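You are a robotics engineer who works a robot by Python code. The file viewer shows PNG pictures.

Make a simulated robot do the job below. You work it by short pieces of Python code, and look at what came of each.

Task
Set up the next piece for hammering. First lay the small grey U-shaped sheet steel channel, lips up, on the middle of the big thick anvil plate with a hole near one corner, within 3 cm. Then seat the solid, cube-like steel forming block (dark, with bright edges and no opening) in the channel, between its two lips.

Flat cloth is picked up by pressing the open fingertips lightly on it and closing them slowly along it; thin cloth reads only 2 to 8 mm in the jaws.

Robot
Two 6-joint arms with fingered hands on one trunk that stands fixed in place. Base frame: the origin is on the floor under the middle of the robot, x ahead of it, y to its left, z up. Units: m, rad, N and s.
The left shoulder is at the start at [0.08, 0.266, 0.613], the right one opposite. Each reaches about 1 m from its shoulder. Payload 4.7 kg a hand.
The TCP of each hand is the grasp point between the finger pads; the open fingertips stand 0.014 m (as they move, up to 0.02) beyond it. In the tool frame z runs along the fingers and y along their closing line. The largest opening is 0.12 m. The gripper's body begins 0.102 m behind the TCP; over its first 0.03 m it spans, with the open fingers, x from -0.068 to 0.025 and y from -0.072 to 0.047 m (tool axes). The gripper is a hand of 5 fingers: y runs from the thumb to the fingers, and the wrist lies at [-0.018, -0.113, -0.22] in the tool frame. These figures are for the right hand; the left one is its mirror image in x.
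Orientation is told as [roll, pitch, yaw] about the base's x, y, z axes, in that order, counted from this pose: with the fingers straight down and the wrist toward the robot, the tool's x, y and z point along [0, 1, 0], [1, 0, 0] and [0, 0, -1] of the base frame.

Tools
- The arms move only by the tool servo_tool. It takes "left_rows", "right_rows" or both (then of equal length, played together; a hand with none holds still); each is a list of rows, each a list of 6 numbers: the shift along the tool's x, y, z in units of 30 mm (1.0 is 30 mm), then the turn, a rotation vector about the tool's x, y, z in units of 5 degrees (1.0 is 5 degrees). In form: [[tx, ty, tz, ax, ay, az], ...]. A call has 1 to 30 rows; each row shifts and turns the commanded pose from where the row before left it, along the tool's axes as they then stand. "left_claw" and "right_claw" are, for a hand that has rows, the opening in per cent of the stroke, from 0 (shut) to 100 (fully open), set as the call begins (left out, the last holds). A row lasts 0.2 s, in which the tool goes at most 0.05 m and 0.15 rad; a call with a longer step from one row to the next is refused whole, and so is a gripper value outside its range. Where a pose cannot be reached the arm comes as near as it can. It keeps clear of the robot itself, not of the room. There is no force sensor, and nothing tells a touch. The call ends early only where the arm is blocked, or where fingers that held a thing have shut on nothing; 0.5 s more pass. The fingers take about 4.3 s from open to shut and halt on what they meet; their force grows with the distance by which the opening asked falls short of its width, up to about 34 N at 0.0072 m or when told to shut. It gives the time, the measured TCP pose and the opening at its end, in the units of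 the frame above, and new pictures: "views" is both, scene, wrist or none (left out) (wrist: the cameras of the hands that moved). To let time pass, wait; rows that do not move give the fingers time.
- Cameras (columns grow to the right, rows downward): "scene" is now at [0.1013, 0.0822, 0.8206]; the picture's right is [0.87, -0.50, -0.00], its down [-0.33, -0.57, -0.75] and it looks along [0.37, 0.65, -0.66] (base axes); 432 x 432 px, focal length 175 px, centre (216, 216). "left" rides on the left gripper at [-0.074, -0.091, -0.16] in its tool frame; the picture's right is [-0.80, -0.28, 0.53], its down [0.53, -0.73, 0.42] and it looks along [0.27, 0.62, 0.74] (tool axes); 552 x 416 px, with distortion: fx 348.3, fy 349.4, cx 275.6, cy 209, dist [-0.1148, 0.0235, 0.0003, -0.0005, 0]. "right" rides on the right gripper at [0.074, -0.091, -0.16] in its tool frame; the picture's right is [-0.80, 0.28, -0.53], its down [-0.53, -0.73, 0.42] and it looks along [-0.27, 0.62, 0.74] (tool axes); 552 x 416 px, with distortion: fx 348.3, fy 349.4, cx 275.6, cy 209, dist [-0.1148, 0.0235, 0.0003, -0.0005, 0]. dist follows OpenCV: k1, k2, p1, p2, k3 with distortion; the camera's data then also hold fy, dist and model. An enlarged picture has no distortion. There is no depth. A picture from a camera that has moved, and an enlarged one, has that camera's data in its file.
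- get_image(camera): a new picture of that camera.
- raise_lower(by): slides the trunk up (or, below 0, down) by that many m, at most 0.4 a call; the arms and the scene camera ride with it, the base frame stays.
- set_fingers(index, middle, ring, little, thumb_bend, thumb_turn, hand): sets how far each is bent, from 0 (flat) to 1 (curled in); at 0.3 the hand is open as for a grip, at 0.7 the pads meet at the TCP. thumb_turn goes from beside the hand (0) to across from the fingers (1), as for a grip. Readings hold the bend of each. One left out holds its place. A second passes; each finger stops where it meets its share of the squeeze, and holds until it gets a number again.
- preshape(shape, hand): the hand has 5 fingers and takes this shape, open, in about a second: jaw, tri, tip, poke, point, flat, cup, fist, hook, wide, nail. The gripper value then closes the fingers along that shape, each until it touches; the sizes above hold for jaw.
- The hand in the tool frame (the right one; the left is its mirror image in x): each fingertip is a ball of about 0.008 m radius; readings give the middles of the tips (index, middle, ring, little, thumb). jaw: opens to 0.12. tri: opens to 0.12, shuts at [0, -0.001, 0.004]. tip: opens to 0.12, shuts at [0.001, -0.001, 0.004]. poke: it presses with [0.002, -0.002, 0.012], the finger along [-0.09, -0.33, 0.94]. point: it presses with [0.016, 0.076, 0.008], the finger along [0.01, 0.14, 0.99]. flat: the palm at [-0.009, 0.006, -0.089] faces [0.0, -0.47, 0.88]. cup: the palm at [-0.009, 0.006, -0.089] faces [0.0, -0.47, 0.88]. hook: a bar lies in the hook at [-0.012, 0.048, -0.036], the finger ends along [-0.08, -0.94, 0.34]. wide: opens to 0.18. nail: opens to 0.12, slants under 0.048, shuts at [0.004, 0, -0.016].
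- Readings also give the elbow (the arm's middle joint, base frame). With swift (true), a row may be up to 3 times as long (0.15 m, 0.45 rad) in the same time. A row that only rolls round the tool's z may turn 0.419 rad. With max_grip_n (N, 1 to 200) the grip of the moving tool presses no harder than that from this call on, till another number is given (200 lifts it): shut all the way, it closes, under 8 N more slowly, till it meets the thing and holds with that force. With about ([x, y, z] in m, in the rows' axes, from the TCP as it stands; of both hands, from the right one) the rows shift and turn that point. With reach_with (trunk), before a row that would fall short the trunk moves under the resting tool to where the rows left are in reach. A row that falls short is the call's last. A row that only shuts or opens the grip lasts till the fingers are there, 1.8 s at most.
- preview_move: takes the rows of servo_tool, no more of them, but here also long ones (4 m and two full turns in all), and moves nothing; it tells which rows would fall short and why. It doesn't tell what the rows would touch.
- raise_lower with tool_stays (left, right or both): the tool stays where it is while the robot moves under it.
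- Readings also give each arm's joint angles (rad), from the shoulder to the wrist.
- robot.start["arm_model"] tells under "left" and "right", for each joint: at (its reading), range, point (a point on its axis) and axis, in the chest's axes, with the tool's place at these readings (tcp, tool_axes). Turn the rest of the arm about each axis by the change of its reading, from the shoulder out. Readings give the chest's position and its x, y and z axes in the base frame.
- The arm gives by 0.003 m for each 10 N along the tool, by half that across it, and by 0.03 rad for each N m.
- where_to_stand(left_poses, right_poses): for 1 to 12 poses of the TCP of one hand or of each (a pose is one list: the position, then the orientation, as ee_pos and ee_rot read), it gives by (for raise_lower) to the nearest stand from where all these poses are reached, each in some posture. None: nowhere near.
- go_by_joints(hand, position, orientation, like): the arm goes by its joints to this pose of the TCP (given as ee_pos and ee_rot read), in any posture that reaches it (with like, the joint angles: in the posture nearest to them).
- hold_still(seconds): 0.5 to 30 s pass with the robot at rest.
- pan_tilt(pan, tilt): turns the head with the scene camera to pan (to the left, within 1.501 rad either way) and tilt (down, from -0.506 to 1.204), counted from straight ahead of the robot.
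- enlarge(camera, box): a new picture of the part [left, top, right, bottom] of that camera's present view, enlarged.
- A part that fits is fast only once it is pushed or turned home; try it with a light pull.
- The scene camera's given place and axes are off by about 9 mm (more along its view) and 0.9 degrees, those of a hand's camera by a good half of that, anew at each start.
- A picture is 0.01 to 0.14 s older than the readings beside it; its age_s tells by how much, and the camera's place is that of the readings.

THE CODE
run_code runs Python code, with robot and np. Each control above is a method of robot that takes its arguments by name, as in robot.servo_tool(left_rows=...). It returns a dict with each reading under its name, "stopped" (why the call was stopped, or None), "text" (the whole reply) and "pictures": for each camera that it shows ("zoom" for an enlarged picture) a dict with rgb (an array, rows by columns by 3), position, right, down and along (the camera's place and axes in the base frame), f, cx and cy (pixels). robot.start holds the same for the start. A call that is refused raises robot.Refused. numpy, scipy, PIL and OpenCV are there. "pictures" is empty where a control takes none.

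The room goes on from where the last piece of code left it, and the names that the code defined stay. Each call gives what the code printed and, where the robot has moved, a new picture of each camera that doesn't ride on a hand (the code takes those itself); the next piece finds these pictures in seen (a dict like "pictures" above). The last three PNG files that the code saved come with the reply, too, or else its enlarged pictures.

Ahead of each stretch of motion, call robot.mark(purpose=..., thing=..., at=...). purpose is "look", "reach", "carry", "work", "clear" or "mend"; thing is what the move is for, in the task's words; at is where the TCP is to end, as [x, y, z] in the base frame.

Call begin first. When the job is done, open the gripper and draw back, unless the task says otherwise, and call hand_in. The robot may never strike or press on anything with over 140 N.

Request:
begin()

```text
The code runs in /workdir/runs/start0.
t: 0.0
left_ee_pos: [0.7278, 0.2654, 0.1085]
left_ee_rot: [-0.002, 0.002, 0.001]
left_finger_gap: 0.1197
left_shape: jaw
left_bend: [0.3, 0.3, 0.3, 0.3, 0.3, 0.97]
left_fingertips: [[-0.0071, 0.0679, 0.0043], [0.0124, 0.0677, 0.0053], [0.0325, 0.0694, 0.0], [0.0513, 0.0665, -0.0217], [-0.0003, -0.0692, 0.0044]]
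left_joint angles: [0.466, 0.164, 0.0, 1.487, 0.11, -1.286, 0.126]
left_elbow: [0.3008, 0.3208, 0.2472]
right_ee_pos: [0.7361, 0.0229, 0.387]
right_ee_rot: [-0.001, 0.0, 0.002]
right_finger_gap: 0.1196
right_shape: jaw
right_bend: [0.3, 0.3, 0.3, 0.3, 0.3, 0.97]
right_fingertips: [[0.0068, 0.0681, 0.0047], [-0.0129, 0.0681, 0.0048], [-0.0322, 0.0698, 0.0001], [-0.0512, 0.0669, -0.0219], [0.0001, -0.0688, 0.0033]]
right_joint angles: [0.972, -0.274, 0.0, 1.522, -0.321, -1.815, 0.274]
right_elbow: [0.4035, -0.0937, 0.3834]
trunk travel left (down, up): [-0.087, 0.853]
chest position: [0.0032, -0.0006, 0.6104]
chest axes: [[1.0, -0.0002, -0.0052], [0.0002, 1.0, -0.0012], [0.0052, 0.0012, 1.0]]
head pan, tilt: [1.047, 0.717]
at 0 s; pictures: scene
```

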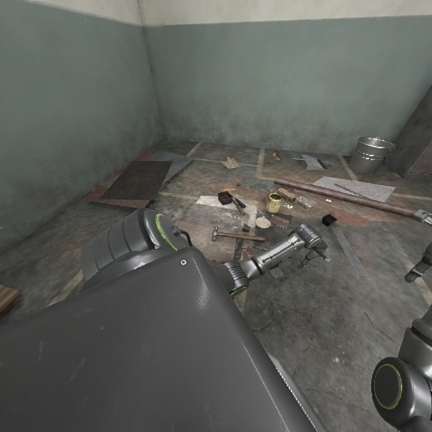

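```python
from PIL import Image
print(robot.start.keys())
print(robot.start['arm_model'])
p=robot.start['pictures']['scene']
print({k:v for k,v in p.items() if k!='rgb'})
def save(p,name,s=1):
    im=Image.fromarray(p['rgb'])
    if s!=1: im=im.resize((int(im.width*s),int(im.height*s)),Image.LANCZOS)
    im.save(name)
save(p,'s0.png',2)
z1=robot.enlarge(camera='scene',box=[180,150,350,290]); print(z1['text'])
save(z1['pictures']['zoom'],'z1.png',2)
z2=robot.enlarge(camera='scene',box=[190,175,270,255]); 
save(z2['pictures']['zoom'],'z2.png',2)
```

```text
dict_keys(['stopped', 'text', 't', 'left_ee_pos', 'left_ee_rot', 'left_finger_gap', 'left_shape', 'left_bend', 'left_fingertips', 'left_joint angles', 'left_elbow', 'right_ee_pos', 'right_ee_rot', 'right_finger_gap', 'right_shape', 'right_bend', 'right_fingertips', 'right_joint angles', 'right_elbow', 'trunk travel left (down, up)', 'chest position', 'chest axes', 'head pan, tilt', 'pictures', 'arm_model'])
{'left': {'at': [0.46513, 0.16493, 0.0, 1.48632, 0.10943, -1.28578, 0.12619], 'range': [[-1.15192, 2.96706], [-0.40143, 2.56563], [0.0, 0.0], [0.03491, 2.51327], [-2.86234, 2.86234], [-2.00713, 2.00713], [-3.00197, 3.00197]], 'point': [[0.0668, 0.1905, 0.0008], [0.0768, 0.2654, 0.0032], [0.1343, 0.2826, -0.1099], [0.2974, 0.3183, -0.3599], [0.4061, 0.3104, -0.3524], [0.6115, 0.2835, -0.2732], [0.645, 0.2835, -0.3168]], 'axis': [[0.0016, -0.955, -0.2967], [0.8915, -0.1331, 0.433], [0.0, 0.0, 0.0], [-0.0595, -0.982, -0.1793], [-0.9262, 0.1213, -0.357], [-0.0998, -0.9919, -0.078], [-0.6093, -0.0011, 0.793]], 'slides': [False, False, False, False, False, False, False], 'tcp': [0.7269, 0.2659, -0.4925], 'tool_axes': [[0.0, 1.0, 0.0013], [1.0, 0.0, 0.0094], [0.0094, 0.0013, -1.0]]}, 'right': {'at': [0.97267, -0.27367, 0.0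, 1.5214, -0.32097, -1.81584, 0.27489], 'range': [[-1.15192, 2.96706], [-0.40143, 2.56563], [0.0, 0.0], [0.03491, 2.51327], [-2.86234, 2.86234], [-2.00713, 2.00713], [-3.00197, 3.00197]], 'point': [[0.0668, -0.192, 0.0004], [0.0852, -0.2647, 0.0097], [0.1745, -0.2161, -0.0682], [0.401, -0.0948, -0.2243], [0.4845, -0.0556, -0.1657], [0.6159, 0.0024, 0.0032], [0.6494, 0.0025, -0.0404]], 'axis': [[-0.0015, -0.9557, 0.2944], [-0.5589, -0.2433, -0.7927], [0.0, 0.0, 0.0], [0.4487, -0.8927, -0.0424], [0.5926, 0.2617, 0.7618], [0.2147, -0.9629, 0.1637], [0.6093, 0.0011, -0.7929]], 'slides': [False, False, False, False, False, False, False], 'tcp': [0.7314, 0.0206, -0.216], 'tool_axes': [[0.0004, 1.0, 0.0017], [1.0, -0.0004, 0.0095], [0.0095, 0.0017, -1.0]]}}
{'position': array([0.1013, 0.0822, 0.8206]), 'right': array([ 0.8656, -0.5008, -0.0039]), 'down': array([-0.3334, -0.5702, -0.7508]), 'along': array([ 0.3738,  0.6512, -0.6605]), 'f': 175.3, 'cx': 216.0, 'cy': 216.0, 'age_s': 0.034}
2.54 times; it has an f, cx and cy of its own
at 0 s; pictures: s0.png, z1.png, z2.png
```

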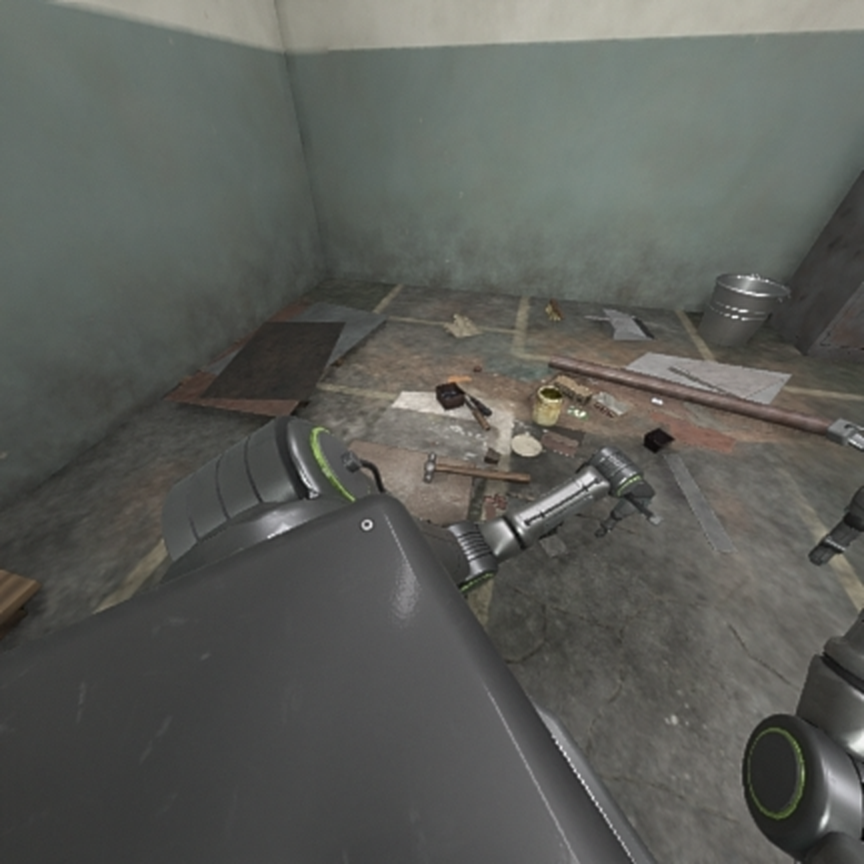

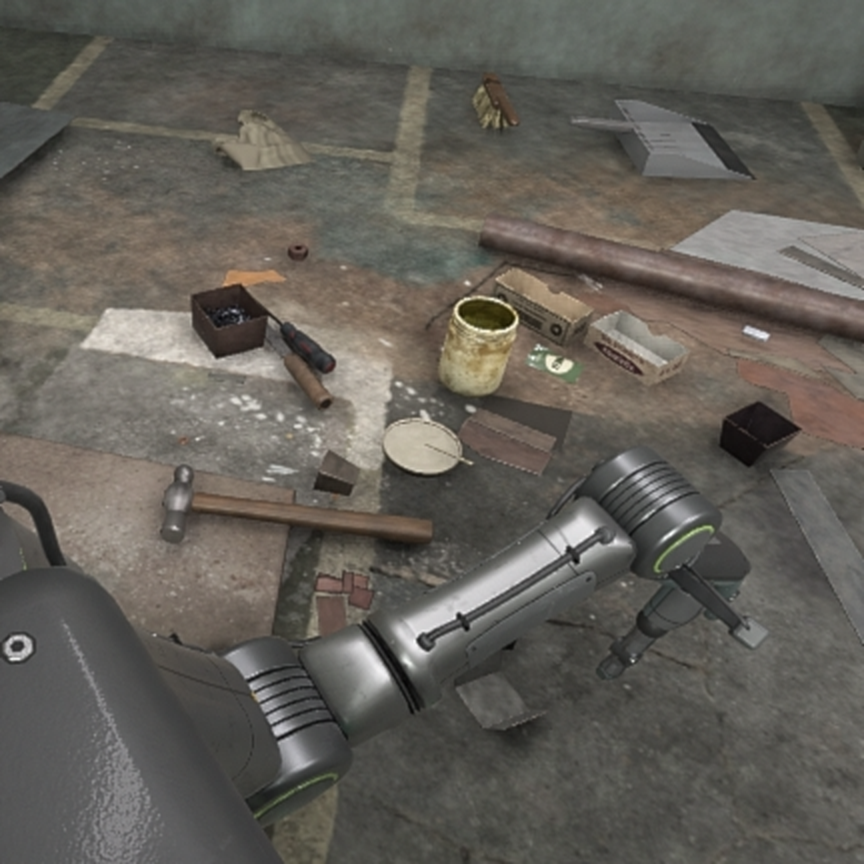

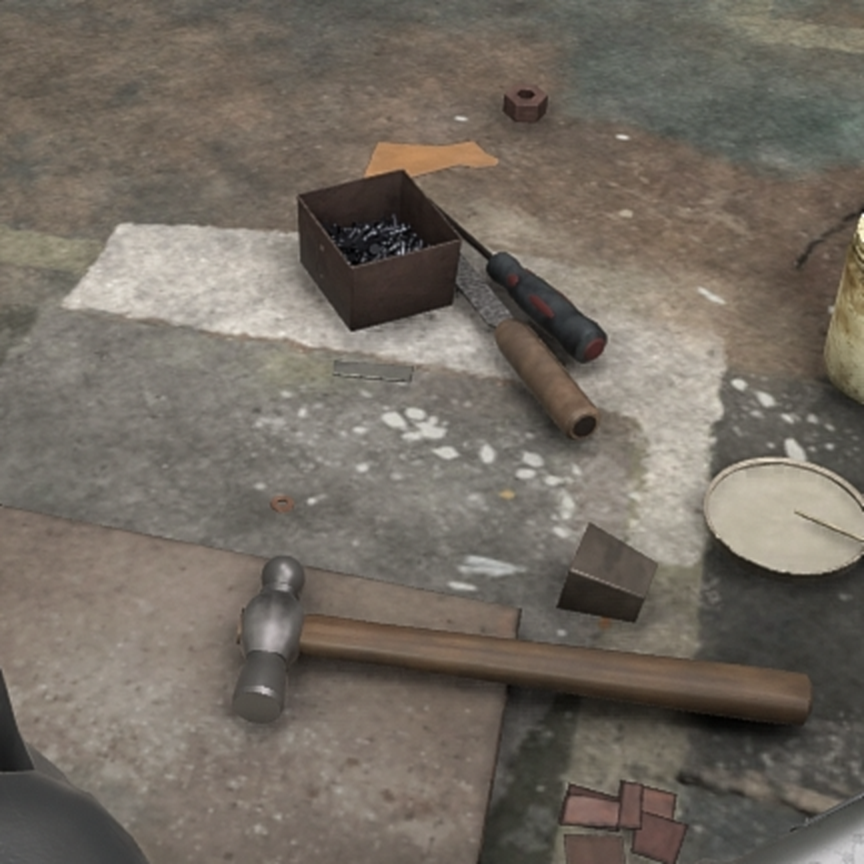

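```python
z1=robot.enlarge(camera='scene',box=[245,235,317,307])
save(z1['pictures']['zoom'],'z1.png',2)
l=robot.get_image(camera='left'); save(l['pictures']['left'],'l.png',2)
r=robot.get_image(camera='right'); save(r['pictures']['right'],'r.png',2)
for p in (l['pictures']['left'],r['pictures']['right'],z1['pictures']['zoom']): print({k:v for k,v in p.items() if k!='rgb'})
```

```text
{'position': array([0.6367, 0.1924, 0.2701]), 'right': array([-0.2794, -0.8036, -0.5255]), 'down': array([-0.733 ,  0.532 , -0.4239]), 'along': array([ 0.6202,  0.2668, -0.7376]), 'f': 348.3, 'cx': 275.6, 'cy': 209.0, 'fy': 349.4, 'dist': array([-0.1148,  0.0235,  0.0003, -0.0005,  0.    ]), 'model': 'radial', 'age_s': 0.049}
{'position': array([0.6444, 0.0951, 0.5457]), 'right': array([ 0.2799, -0.8036,  0.5253]), 'down': array([-0.7336, -0.532 , -0.4229]), 'along': array([ 0.6193, -0.267 , -0.7384]), 'f': 348.3, 'cx': 275.6, 'cy': 209.0, 'fy': 349.4, 'dist': array([-0.1148,  0.0235,  0.0003, -0.0005,  0.    ]), 'model': 'radial', 'age_s': 0.024}
{'position': array([0.1013, 0.0822, 0.8206]), 'right': array([ 0.8656, -0.5008, -0.0039]), 'down': array([-0.3334, -0.5702, -0.7508]), 'along': array([ 0.3738,  0.6512, -0.6605]), 'f': 1052.1, 'cx': -174.0, 'cy': -114.0, 'age_s': 0.034}
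at 0 s; pictures: z1.png, l.png, r.png
```

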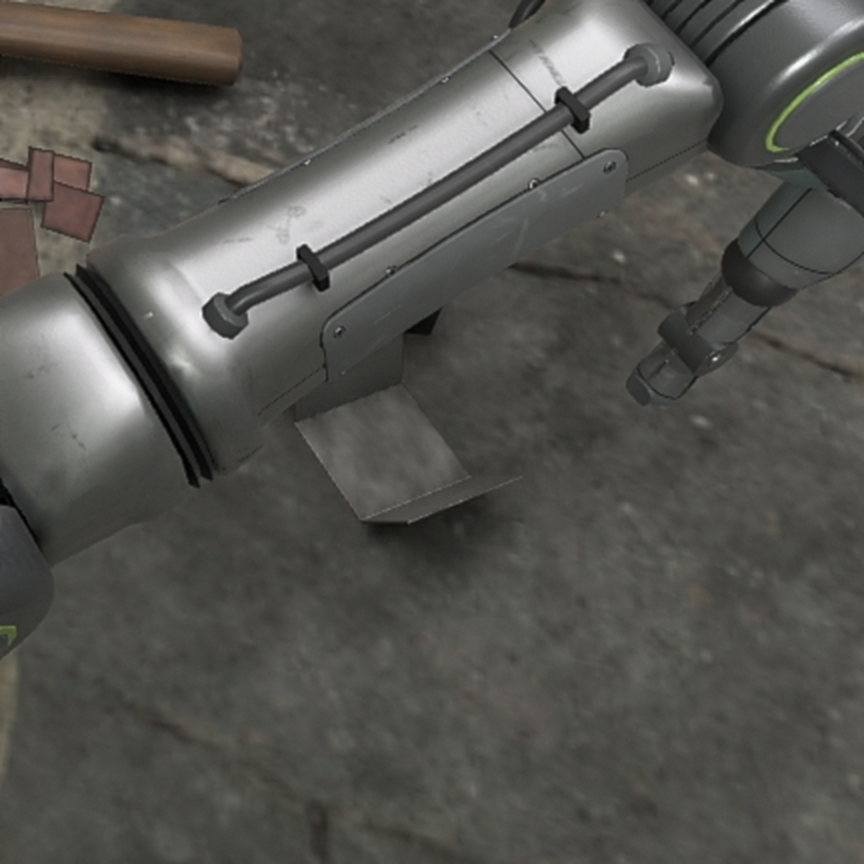

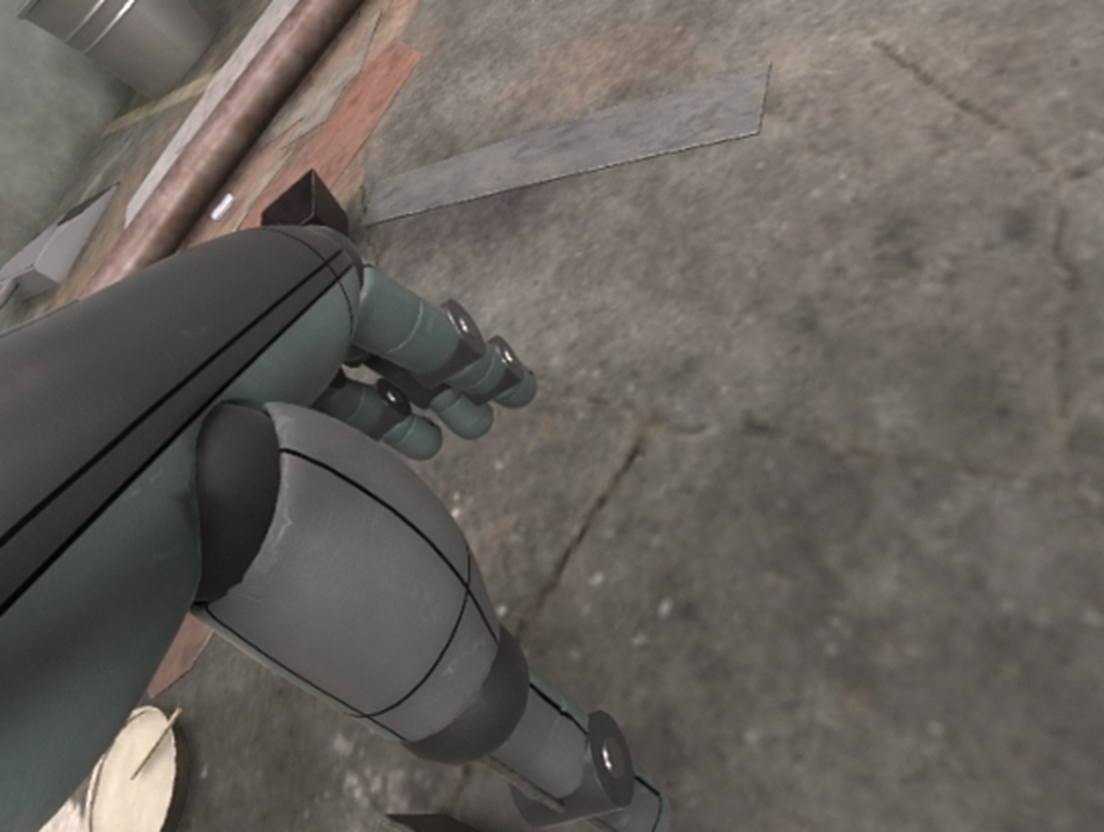

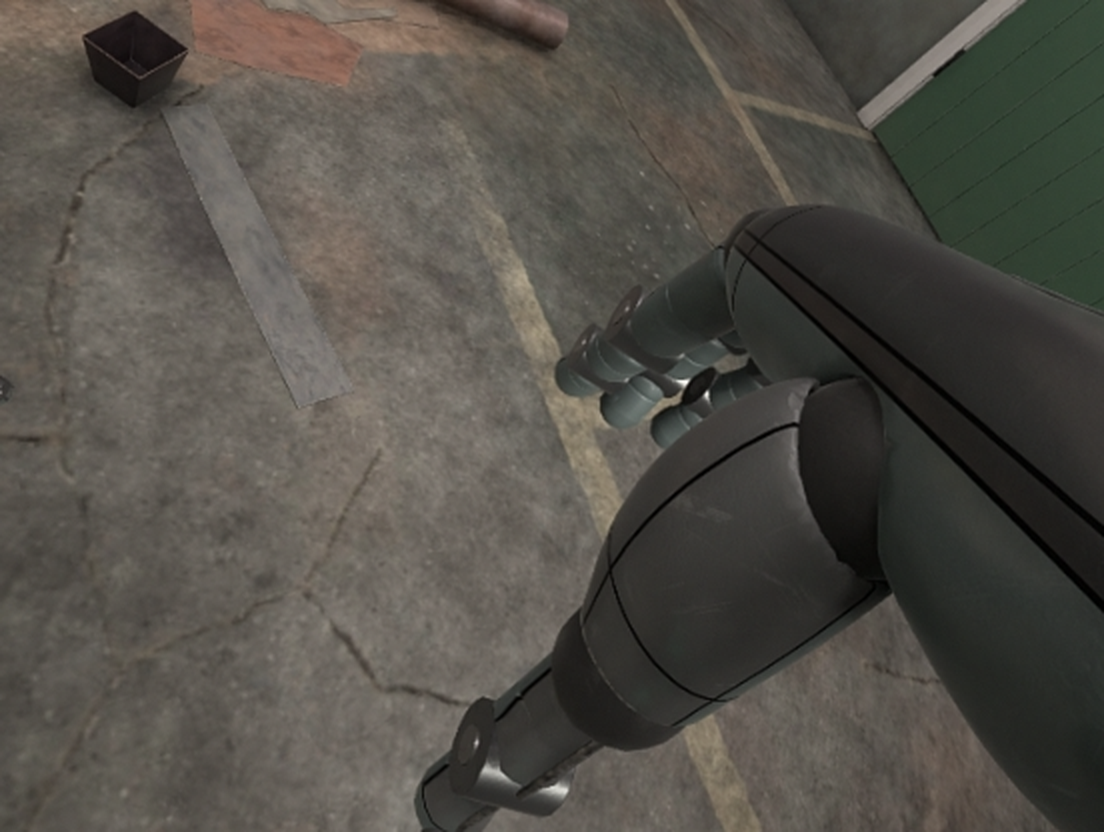

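```python
import cv2
def ray(p,u,v):
    if 'dist' in p and p.get('dist') is not None:
        K=np.array([[p['f'],0,p['cx']],[0,p.get('fy',p['f']),p['cy']],[0,0,1]])
        x,y=cv2.undistortPoints(np.array([[[u,v]]],float),K,np.array(p['dist']))[0,0]
    else:
        x=(u-p['cx'])/p['f']; y=(v-p['cy'])/p.get('fy',p['f'])
    d=np.array(p['right'])*x+np.array(p['down'])*y+np.array(p['along'])
    return np.array(p['position']),d/np.linalg.norm(d)
def hit(p,u,v,z=0,s=1):
    o,d=ray(p,u/s,v/s); return o+d*(z-o[2])/d[2]
def proj(p,X,s=1):
    d=np.array(X)-p['position']; x=d@p['right']/(d@p['along']); y=d@p['down']/(d@p['along'])
    if p.get('dist') is not None:
        k1,k2,p1,p2,k3=p['dist']; r2=x*x+y*y; f=1+k1*r2+k2*r2*r2
        x,y=x*f+2*p1*x*y+p2*(r2+2*x*x), y*f+p1*(r2+2*y*y)+2*p2*x*y
    return np.array([x*p['f']+p['cx'],y*p.get('fy',p['f'])+p['cy']])*s
np.set_printoptions(precision=4,suppress=True)
pz=z1['pictures']['zoom']
for uv in [(297,422),(402,383),(470,478),(362,519),(430,335)]: print(uv,hit(pz,*uv,s=2))
p2=z2['pictures']['zoom']
for uv in [(557,607),(637,621),(520,608),(0,505),(480,864),(260,700),(810,700)]: print(uv,hit(p2,*uv,s=2))
z3=robot.enlarge(camera='scene',box=[165,205,245,285])
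save(z3['pictures']['zoom'],'z3.png',2)
z4=robot.enlarge(camera='scene',box=[70,130,210,270])
save(z4['pictures']['zoom'],'z4.png',2)
z5=robot.enlarge(camera='left',box=[140,300,340,416])
save(z5['pictures']['zoom'],'z5.png',2)
```

```text
(297, 422) [0.5936 0.3775 0.    ]
(402, 383) [0.6474 0.3686 0.    ]
(470, 478) [0.6386 0.3203 0.    ]
(362, 519) [ 0.5853  0.3295 -0.    ]
(430, 335) [0.6763 0.3803 0.    ]
(557, 607) [0.6337 0.6797 0.    ]
(637, 621) [0.6678 0.6466 0.    ]
(520, 608) [0.6142 0.6901 0.    ]
(0, 505) [0.3824 0.9293 0.    ]
(480, 864) [0.4886 0.5497 0.    ]
(260, 700) [0.4447 0.7057 0.    ]
(810, 700) [0.7143 0.5484 0.    ]
at 0 s; pictures: z3.png, z4.png, z5.png
```

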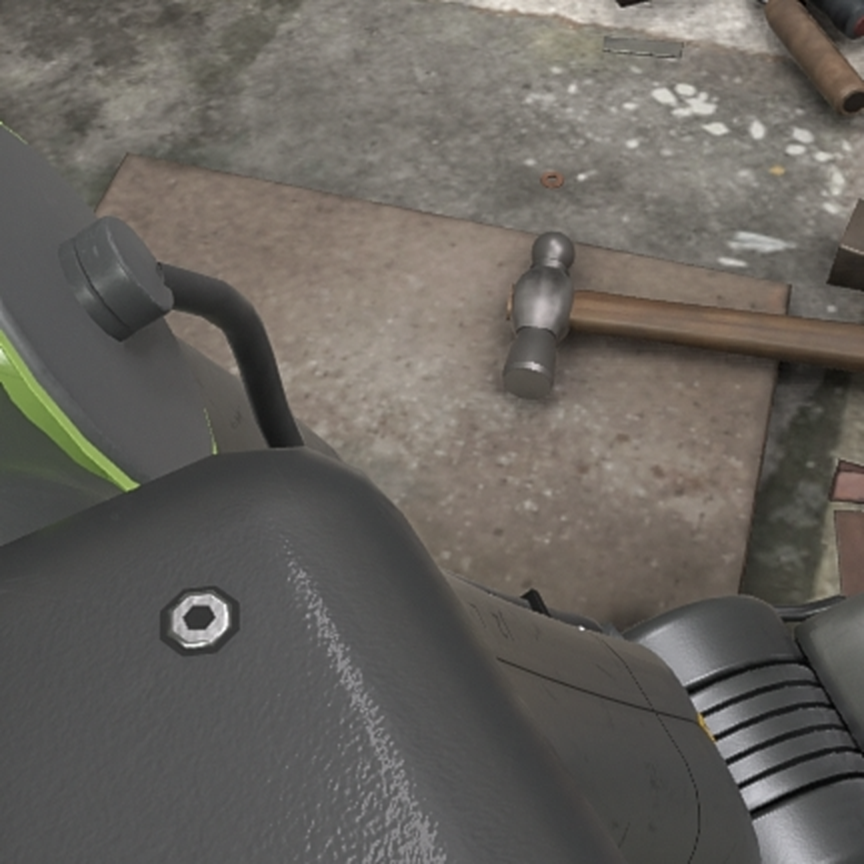

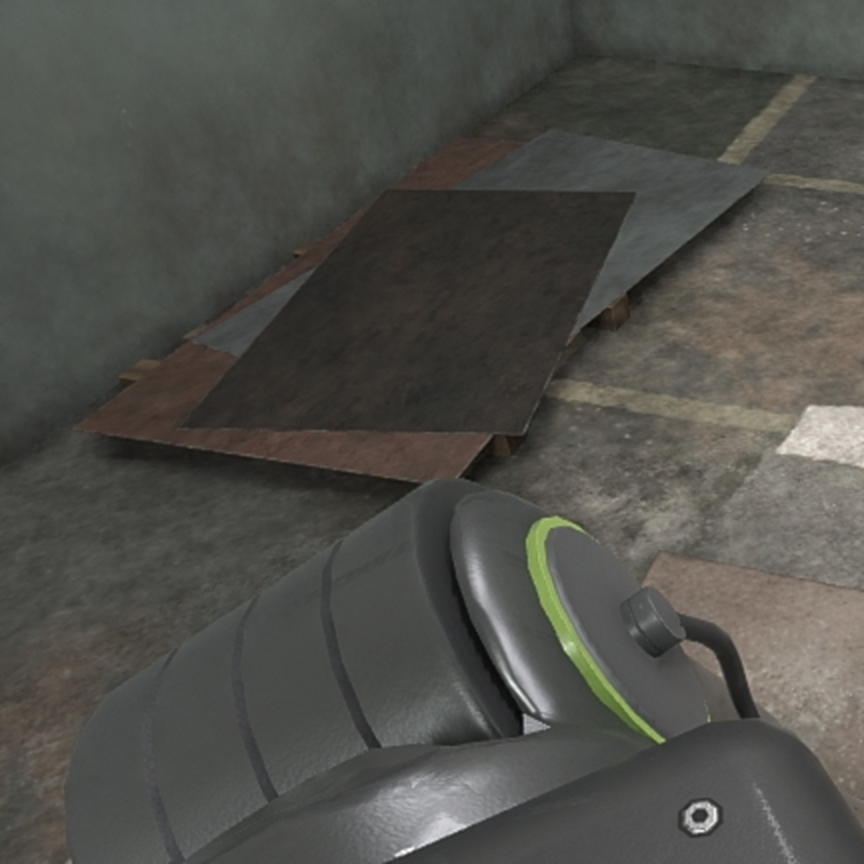

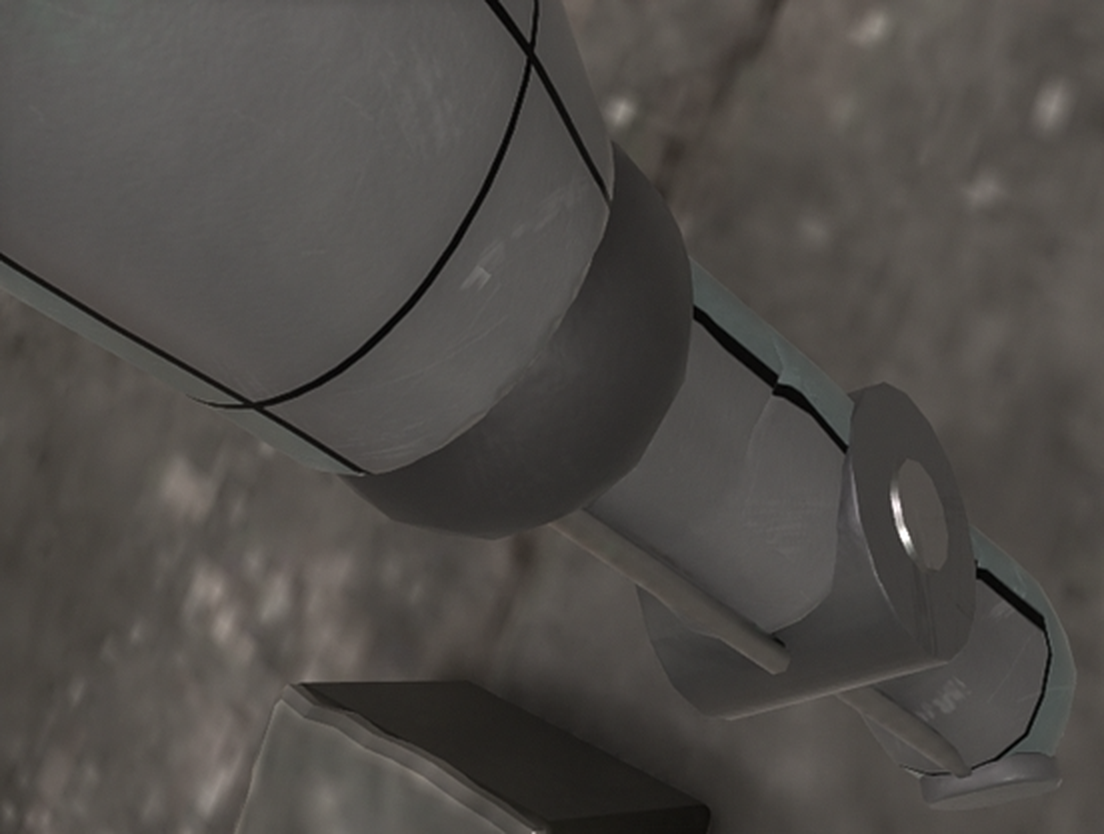

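```python
S0=robot.start['pictures']['scene']; Zc0=pz; Zp0=z3['pictures']['zoom']; L0=l['pictures']['left']; Zl0=z5['pictures']['zoom']; Zq0=p2
robot.mark(purpose='look',thing='U-shaped channel and forming block',at=list(robot.start['left_ee_pos']))
r=robot.pan_tilt(pan=0.0,tilt=0.9); print(r['text'])
S1=r['pictures']['scene']; print({k:v for k,v in S1.items() if k!='rgb'})
def zoom_at(cam,p,X,half,name,s=2):
    u,v=proj(p,X); H,W=p['rgb'].shape[:2]
    hx=half; hy=half*H/W
    u=min(max(u,hx),W-hx); v=min(max(v,hy),H-hy)
    z=robot.enlarge(camera=cam,box=[int(u-hx),int(v-hy),int(u+hx),int(v+hy)])['pictures']['zoom']
    save(z,name,s); return z
Zc1=zoom_at('scene',S1,[0.63,0.38,0.02],36,'z1.png')
Zp1=zoom_at('scene',S1,[0.4,0.68,0.02],70,'z2.png')
```

```text
t: 1.7
left_ee_pos: [0.7279, 0.2657, 0.1082]
left_ee_rot: [-0.002, 0.002, 0.001]
left_finger_gap: 0.1197
left_shape: jaw
left_bend: [0.3, 0.3, 0.3, 0.3, 0.3, 0.97]
left_fingertips: [[-0.0071, 0.0679, 0.0043], [0.0124, 0.0677, 0.0053], [0.0325, 0.0694, 0.0], [0.0513, 0.0665, -0.0217], [-0.0003, -0.0692, 0.0044]]
left_joint angles: [0.466, 0.166, 0.0, 1.484, 0.112, -1.286, 0.126]
left_elbow: [0.3008, 0.3208, 0.2472]
right_ee_pos: [0.7361, 0.0226, 0.387]
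right_ee_rot: [-0.002, 0.0, 0.002]
right_finger_gap: 0.1196
right_shape: jaw
right_bend: [0.3, 0.3, 0.3, 0.3, 0.3, 0.97]
right_fingertips: [[0.0068, 0.0681, 0.0047], [-0.0129, 0.0681, 0.0048], [-0.0322, 0.0698, 0.0001], [-0.0512, 0.0669, -0.0219], [0.0001, -0.0688, 0.0033]]
right_joint angles: [0.974, -0.272, 0.0, 1.52, -0.321, -1.817, 0.274]
right_elbow: [0.4043, -0.0944, 0.3814]
trunk travel left (down, up): [-0.087, 0.853]
chest position: [0.0032, -0.0006, 0.6104]
chest axes: [[1.0, 0.0, -0.0053], [0.0, 1.0, -0.0012], [0.0053, 0.0012, 1.0]]
head pan, tilt: [0.0, 0.901]
{'position': array([0.1377, 0.0009, 0.8042]), 'right': array([-0.0006, -1.    ,  0.0012]), 'down': array([-0.7871, -0.0003, -0.6168]), 'along': array([ 0.6168, -0.0013, -0.7871]), 'f': 175.3, 'cx': 216.0, 'cy': 216.0, 'age_s': 0.028}
at 2 s; pictures: scene, z1.png, z2.png
```

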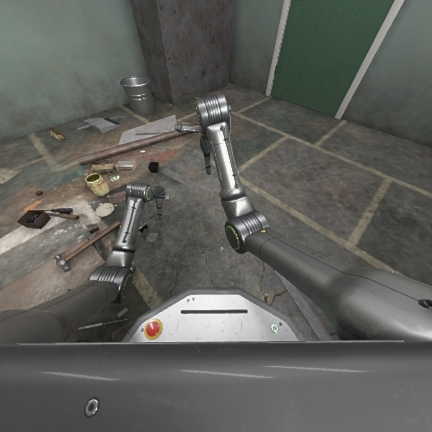

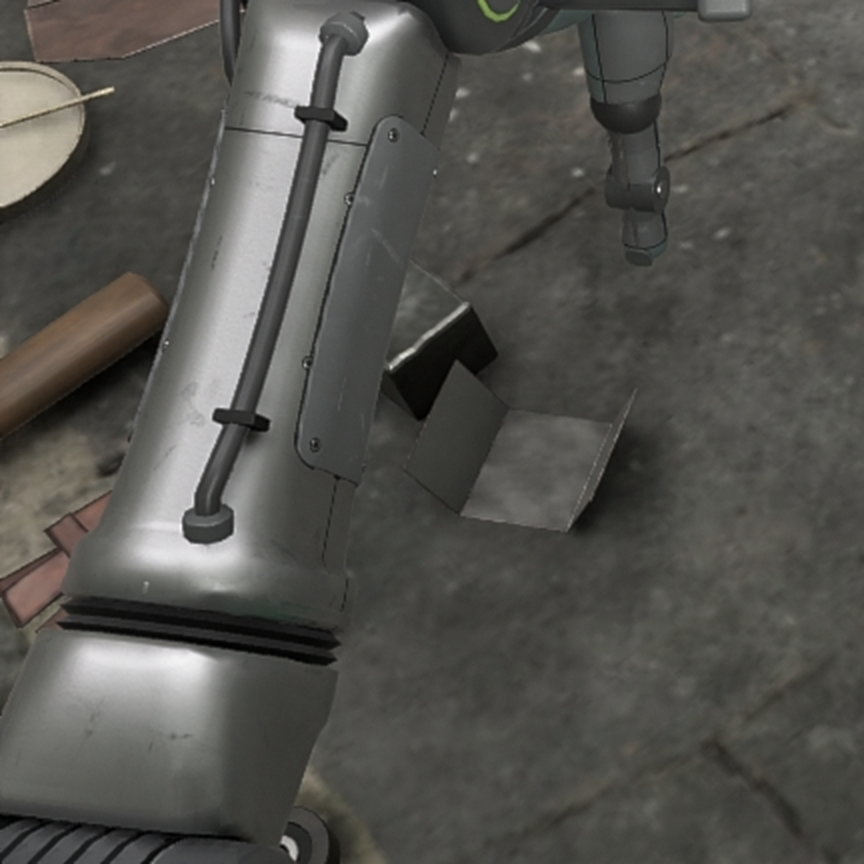

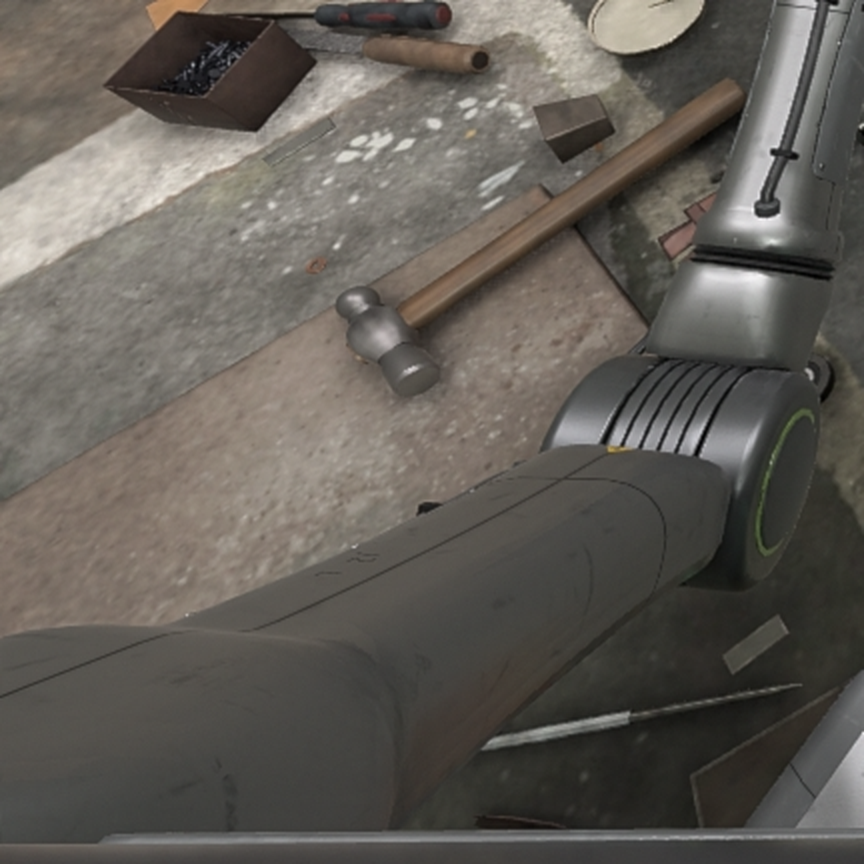

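```python
from scipy.optimize import least_squares
from scipy.spatial.transform import Rotation as Rot
def chan_pts(q,z0=0.001):
    x,y,yaw,L,W,L2,W2,h=q
    a=np.array([np.cos(yaw),np.sin(yaw),0]); b=np.array([-np.sin(yaw),np.cos(yaw),0]); c=np.array([x,y,z0])
    P={}
    for i in(-1,1):
        for j in(-1,1):
            P[('b',i,j)]=c+a*i*L/2+b*j*W/2
            P[('t',i,j)]=c+a*i*L2/2+b*j*W2/2+[0,0,h]
    return P
obs=[(Zc0,('b',-1,1),(297,422)),(Zc0,('b',1,1),(402,383)),(Zc0,('b',1,-1),(470,478)),(Zc0,('b',-1,-1),(362,519)),(Zc0,('t',-1,-1),(408,523)),(Zc0,('t',1,-1),(521,477)),
(Zc1,('b',-1,1),(461,513)),(Zc1,('b',1,1),(509,407)),(Zc1,('b',1,-1),(613,423)),(Zc1,('b',-1,-1),(567,531)),(Zc1,('t',-1,1),(403,470)),(Zc1,('t',1,1),(457,360)),(Zc1,('t',1,-1),(637,388)),(Zc1,('t',-1,-1),(592,498))]
def res(q): 
    P=chan_pts(q); return np.concatenate([proj(p,P[k],2)-uv for p,k,uv in obs])
s=least_squares(res,[.615,.35,-.16,.054,.05,.06,.07,.04]); print(s.x,np.degrees(s.x[2]),s.fun)
qc=s.x
for uv in [(420,420),(497,356)]: print('block base',hit(Zc1,*uv,s=2))
for z in (.04,.05,.06):
  print(z,[hit(Zc1,*uv,z=z,s=2) for uv in [(388,368),(467,303)]],[hit(Zl0,*uv,z=z,s=2) for uv in [(293,685),(545,830)]])
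print([hit(Zl0,*uv,z=0,s=2) for uv in [(470,682),(708,808)]])
print('plate')
def tri(obs):
    A=np.zeros((3,3));b=np.zeros(3)
    for p,(u,v),s in obs:
        o,d=ray(p,u/s,v/s);M=np.eye(3)-np.outer(d,d);A+=M;b+=M@o
    X=np.linalg.solve(A,b); return X,[proj(p,X,s)-uv for p,uv,s in obs]
print(tri([(Zp0,(788,285),2),(Zp1,(540,184),2)]))
print(tri([(Zp0,(552,179),2),(Zp1,(316,265),2)]))
for z in (0.01,0.025): print(z,hit(Zp0,788,285,z,2),hit(Zp0,128,154,z,2),hit(Zp0,740,590,z,2),hit(Zp0,96,210,z,2))
Zw=zoom_at('scene',S1,[0.66,0.68,0.02],36,'z2.png')
```

```text
[ 0.6222  0.3438 -0.1829  0.0545  0.0487  0.0553  0.0815  0.0291] -10.476859213258974 [ 18.8686   0.6869  20.2469   2.5856  20.2403   2.2958  18.748    1.3044
  11.5946  -4.0306  13.068   -0.0641  -9.1477   4.9526  -5.4897   7.0634
  -7.3586   7.7614  -9.6194   4.8717  -9.5734   8.1962  -7.8513  11.8124
 -12.8531  12.096  -17.5209  10.6353]
block base [0.6509 0.4001 0.    ]
block base [0.6857 0.3737 0.    ]
0.04 [array([0.6521, 0.4012, 0.04  ]), array([0.6871, 0.3753, 0.04  ])] [array([0.7055, 0.403 , 0.04  ]), array([0.6748, 0.3633, 0.04  ])]
0.05 [array([0.6454, 0.396 , 0.05  ]), array([0.6799, 0.3704, 0.05  ])] [array([0.7025, 0.3938, 0.05  ]), array([0.6731, 0.3558, 0.05  ])]
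0.06 [array([0.6387, 0.3907, 0.06  ]), array([0.6727, 0.3655, 0.06  ])] [array([0.6996, 0.3847, 0.06  ]), array([0.6715, 0.3484, 0.06  ])]
[array([0.7053, 0.4024, 0.    ]), array([0.6752, 0.3636, 0.    ])]
plate
(array([ 0.6865,  0.776 , -0.1141]), [array([ 2.0785, -2.943 ]), array([0.3755, 2.3736])])
(array([ 0.61  ,  0.9654, -0.1335]), [array([ 1.2047, -1.7421]), array([0.2574, 1.5249])])
0.01 [0.6064 0.6826 0.01  ] [0.3111 0.9877 0.01  ] [0.4621 0.5214 0.01  ] [0.2759 0.9491 0.01  ]
0.025 [0.5971 0.6715 0.025 ] [0.3072 0.9709 0.025 ] [0.4554 0.5133 0.025 ] [0.2727 0.933  0.025 ]
at 2 s; pictures: z2.png
```

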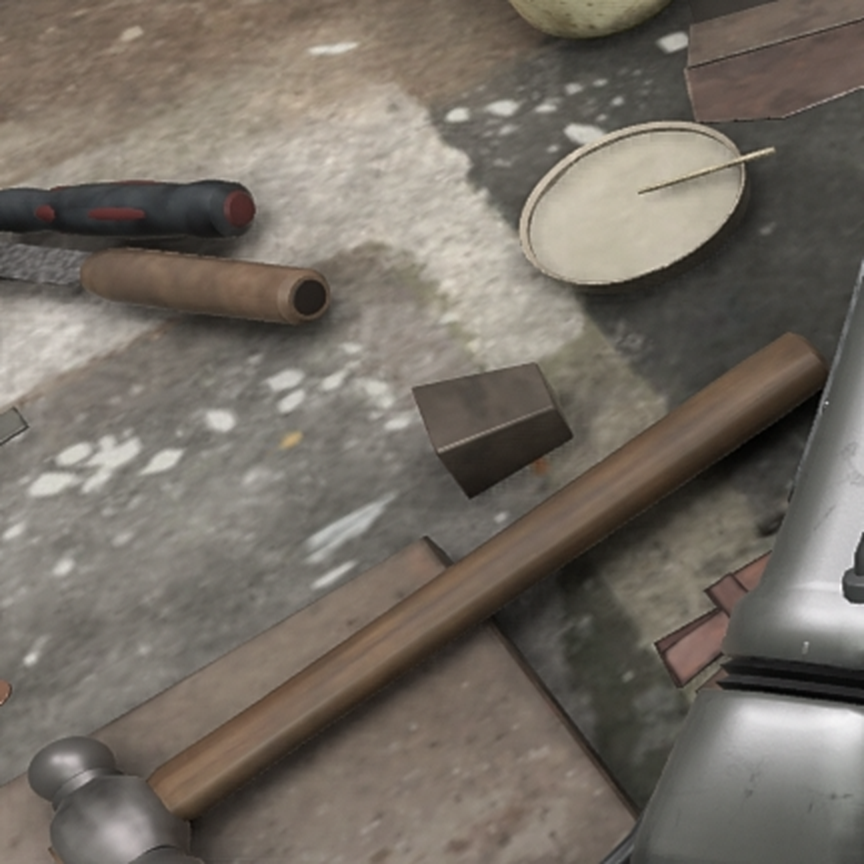

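```python
R0=robot.get_image(camera='right')['pictures']['right']
L1=robot.get_image(camera='left')['pictures']['left']
def enl(cam,box): return robot.enlarge(camera=cam,box=box)['pictures']['zoom']
views=[('scene',Zc0),('scene',Zp0),('scene',Zq0),('scene',z4['pictures']['zoom']),('scene',S0)]
grp=[0]*5
for box in ([0,180,108,288],[60,140,168,248],[110,200,218,308],[140,130,248,238],[230,130,338,238]):
    views.append(('scene',enl('scene',box))); grp.append(1)
views+= [('scene',Zc1),('scene',Zw)]; grp+=[1,1]
views.append(('left',L1)); grp.append(2)
views.append(('right',R0)); grp.append(3)
def ortho(p,x0,x1,y0,y1,res,z=0):
    xs=np.arange(x1,x0,-res); ys=np.arange(y1,y0,-res)
    X,Y=np.meshgrid(xs,ys,indexing='ij')
    D=np.stack([X,Y,np.full_like(X,z)],-1)-p['position']
    w=D@p['along']; x=D@p['right']/w; y=D@p['down']/w
    ok=(w>0.01)&(x*x+y*y<3.2)
    if p.get('dist') is not None:
        k1,k2,p1,p2,k3=p['dist']; r2=x*x+y*y; f=1+k1*r2+k2*r2*r2
        x,y=x*f+2*p1*x*y+p2*(r2+2*x*x), y*f+p1*(r2+2*y*y)+2*p2*x*y
    u=(x*p['f']+p['cx']-0.5).astype(np.float32); v=(y*p.get('fy',p['f'])+p['cy']-0.5).astype(np.float32)
    H,W=p['rgb'].shape[:2]; ok&=(u>=0)&(u<W-1)&(v>=0)&(v<H-1)
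    im=cv2.remap(np.ascontiguousarray(p['rgb']),u,v,cv2.INTER_LINEAR); im[~ok]=0
    return im,ok
B=(0.2,1.7,-0.6,1.3,0.002)
O=[ortho(p,*B) for c,p in views]
def comp(idx):
    im=np.zeros_like(O[0][0])
    for i in idx: im[O[i][1]]=O[i][0][O[i][1]]
    return im
Image.fromarray(np.vstack([np.hstack([comp([4,3,2,1,0]),comp([9,8,7,6,5,10,11])]),np.hstack([comp([12]),comp([13])])])).save('o.png')
```

```text
at 2 s; pictures: o.png
```

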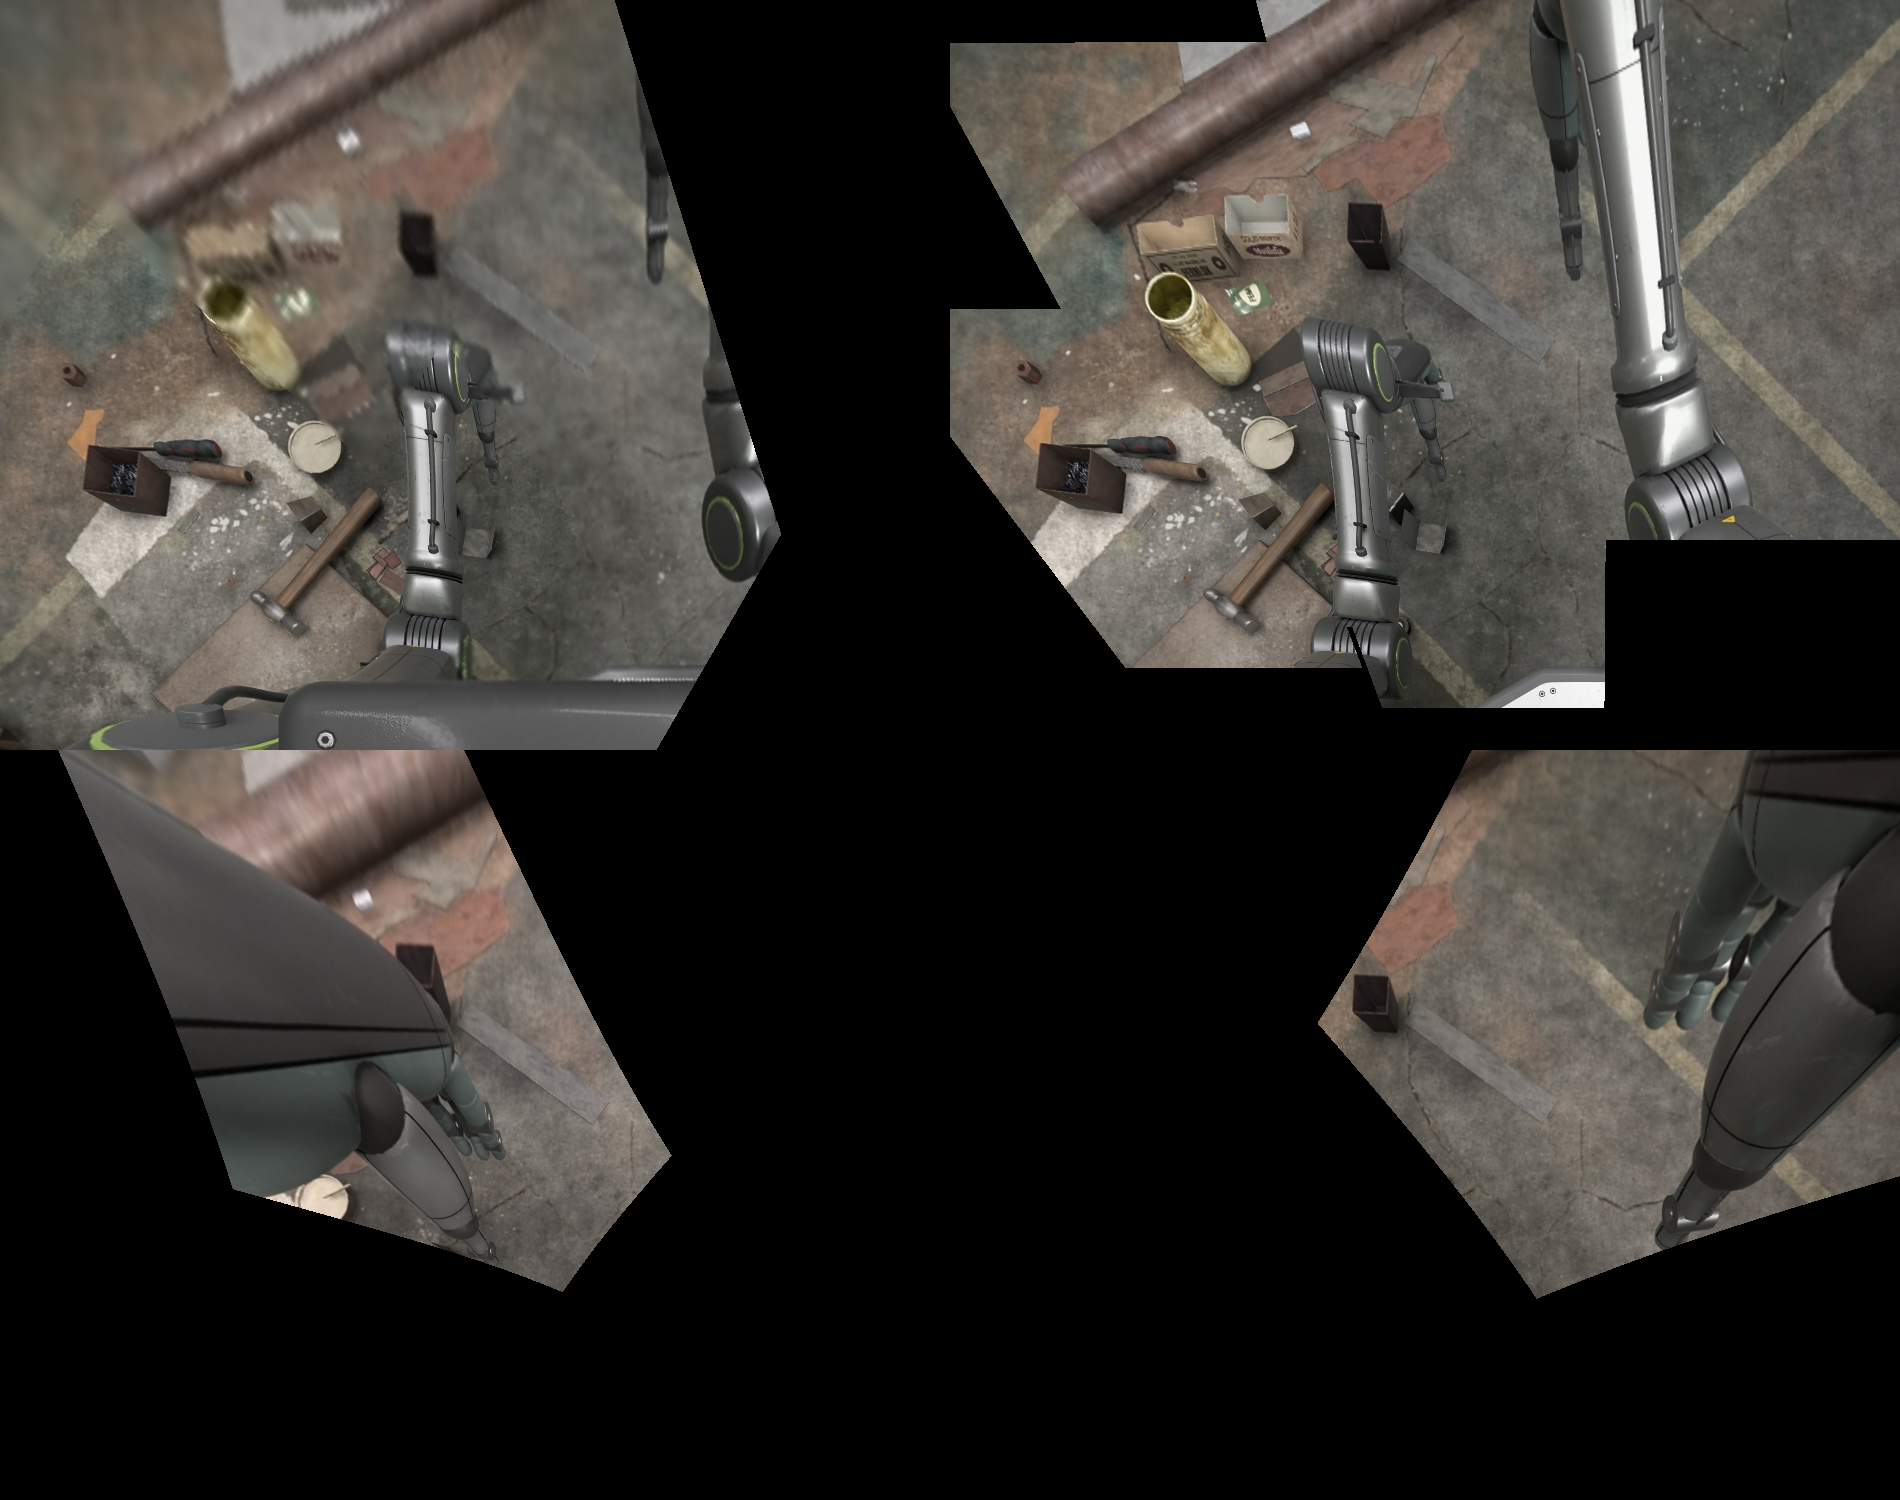

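```python
CAL={'scene':np.zeros(6),'left':np.zeros(6),'right':np.zeros(6)}
def cor(p,c,cal=None):
    e=(cal or CAL)[c]; M=np.stack([p['right'],p['down'],p['along']],1)
    M2=M@Rot.from_rotvec(e[3:]).as_matrix()
    q=dict(p); q['position']=p['position']+M@e[:3]; q['right'],q['down'],q['along']=M2.T
    return q
def hp(im,ok):
    g=cv2.cvtColor(im,cv2.COLOR_RGB2GRAY).astype(np.float32)
    return cv2.GaussianBlur(g,(0,0),1.0)-cv2.GaussianBlur(g,(0,0),6)
def match(va,vb,B,h=16,sr=14,thr=0.6,step=14):
    pa,pb=cor(va[1],va[0]),cor(vb[1],vb[0])
    A,oa=ortho(pa,*B);Bm,ob=ortho(pb,*B)
    if (oa&ob).sum()<2000: return []
    A=hp(A,oa);Bm=hp(Bm,ob); out=[]
    m=h+sr
    for i in range(m,A.shape[0]-m,step):
        for j in range(m,A.shape[1]-m,step):
            if not(oa[i,j] and ob[i,j]): continue
            if not(oa[i-h-6:i+h+7,j-h-6:j+h+7].all() and ob[i-m:i+m+1,j-m:j+m+1].all()): continue
            T=A[i-h:i+h+1,j-h:j+h+1]
            gy,gx=np.gradient(T); ev=np.linalg.eigvalsh([[np.sum(gx*gx),np.sum(gx*gy)],[np.sum(gx*gy),np.sum(gy*gy)]])
            if ev[0]<0.25*ev[1]: continue
            r=cv2.matchTemplate(Bm[i-m:i+m+1,j-m:j+m+1],T,cv2.TM_CCOEFF_NORMED)
            a,b=np.unravel_index(r.argmax(),r.shape)
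            if r[a,b]<thr or a in(0,2*sr) or b in (0,2*sr): continue
            da=0.5*(r[a-1,b]-r[a+1,b])/(r[a-1,b]-2*r[a,b]+r[a+1,b]); db=0.5*(r[a,b-1]-r[a,b+1])/(r[a,b-1]-2*r[a,b]+r[a,b+1])
            Xa=[B[1]-i*B[4],B[3]-j*B[4],0]; Xb=[B[1]-(i+a-sr+da)*B[4],B[3]-(j+b-sr+db)*B[4],0]
            out.append((proj(pa,Xa),proj(pb,Xb)))
    return out
def normed(p,uv):
    uv=np.array(uv,float)
    if p.get('dist') is not None:
        K=np.array([[p['f'],0,p['cx']],[0,p.get('fy',p['f']),p['cy']],[0,0,1]])
        xy=cv2.undistortPoints(uv[:,None,:],K,np.array(p['dist']))[:,0]
    else: xy=(uv-[p['cx'],p['cy']])/[p['f'],p.get('fy',p['f'])]
    return np.c_[xy,np.ones(len(xy))]
PAIRS=[]
def addpair(va,vb,B,**k):
    m=match(va,vb,B,**k)
    if len(m)>=3:
        PAIRS.append((va,vb,normed(va[1],[a for a,b in m]),normed(vb[1],[b for a,b in m])))
    return len(m)
def fl(p,n):
    d=n@np.stack([p['right'],p['down'],p['along']]); return p['position']+d*(-p['position'][2]/d[:,2:3])
def solve():
    names=['scene','left','right']
    sig=np.r_[[.006,.006,.009],[.011]*3,[.003,.003,.005],[.006]*3,[.003,.003,.005],[.006]*3]
    def rr(x):
        cal={n:x[6*i:6*i+6] for i,n in enumerate(names)}
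        return [(fl(cor(a[1],a[0],cal),na)-fl(cor(b[1],b[0],cal),nb))[:,:2] for a,b,na,nb in PAIRS]
    x=np.concatenate([CAL[n] for n in names])
    for sc in (0.008,0.003,0.0015):
        def f(x):
            r=np.concatenate(rr(x))/sc; n=np.linalg.norm(r,axis=1,keepdims=True)+1e-9
            return np.r_[(r/n*np.sqrt(np.log1p(n*n))).ravel()*0.5,x/sig]
        x=least_squares(f,x).x
    for i,n in enumerate(names): CAL[n]=x[6*i:6*i+6]
    print(CAL); print([(a[0][0]+b[0][0],len(r),round(np.median(np.linalg.norm(r,axis=1))*1000,1)) for (a,b,_,_),r in zip(PAIRS,rr(x))])
B2=(0.35,1.45,-0.5,1.2,0.002)
for i in range(len(views)):
    for j in range(i):
        if grp[i]!=grp[j] and (O[i][1]&O[j][1]).sum()>3000: addpair(views[i],views[j],B2)
solve()
def res(q): 
    P=chan_pts(q); return np.concatenate([proj(cor(p,'scene'),P[k],2)-uv for p,k,uv in obs])
s=least_squares(res,qc); print(s.x,np.degrees(s.x[2]),s.fun); qc=s.x
```

```text
{'scene': array([ 0.0014, -0.0016, -0.0019, -0.0143,  0.0058,  0.0015]), 'left': array([ 0.0007,  0.0015, -0.0041,  0.0015, -0.0014, -0.0036]), 'right': array([ 0.0013,  0.0022, -0.0039, -0.0008,  0.0019, -0.0011])}
[('ss', 75, np.float64(0.4)), ('ss', 241, np.float64(0.5)), ('ss', 270, np.float64(1.6)), ('ss', 14, np.float64(1.7)), ('ss', 63, np.float64(0.5)), ('ss', 339, np.float64(2.2)), ('ss', 31, np.float64(0.7)), ('ss', 162, np.float64(0.4)), ('ss', 10, np.float64(0.7)), ('ss', 304, np.float64(0.7)), ('ss', 29, np.float64(0.6)), ('ss', 43, np.float64(1.0)), ('ss', 6, np.float64(0.6)), ('ss', 71, np.float64(0.4)), ('ss', 100, np.float64(1.3)), ('ls', 131, np.float64(0.7)), ('ls', 12, np.float64(51.5)), ('ls', 27, np.float64(0.3)), ('ls', 87, np.float64(0.3)), ('rs', 296, np.float64(0.5)), ('rs', 4, np.float64(1.2)), ('rs', 22, np.float64(0.3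)), ('rs', 163, np.float64(0.3)), ('rs', 5, np.float64(0.5)), ('rl', 110, np.float64(0.5))]
[ 0.6125  0.3315 -0.1698  0.0545  0.0484  0.0553  0.0838  0.0305] -9.731426799807366 [ 2.3401  0.9311  3.1699  0.6238  3.6178  0.16    2.8504  1.4938 -1.0025
 -1.7411  0.0191 -0.4075  1.0761 -0.5711  2.092   0.0593  0.9576 -0.5741
  1.3826 -2.1179 -3.864   1.5449 -4.5902  3.3411 -1.8268  2.3377 -3.7231
  2.536 ]
at 2 s; pictures: none, as the robot has not moved
```

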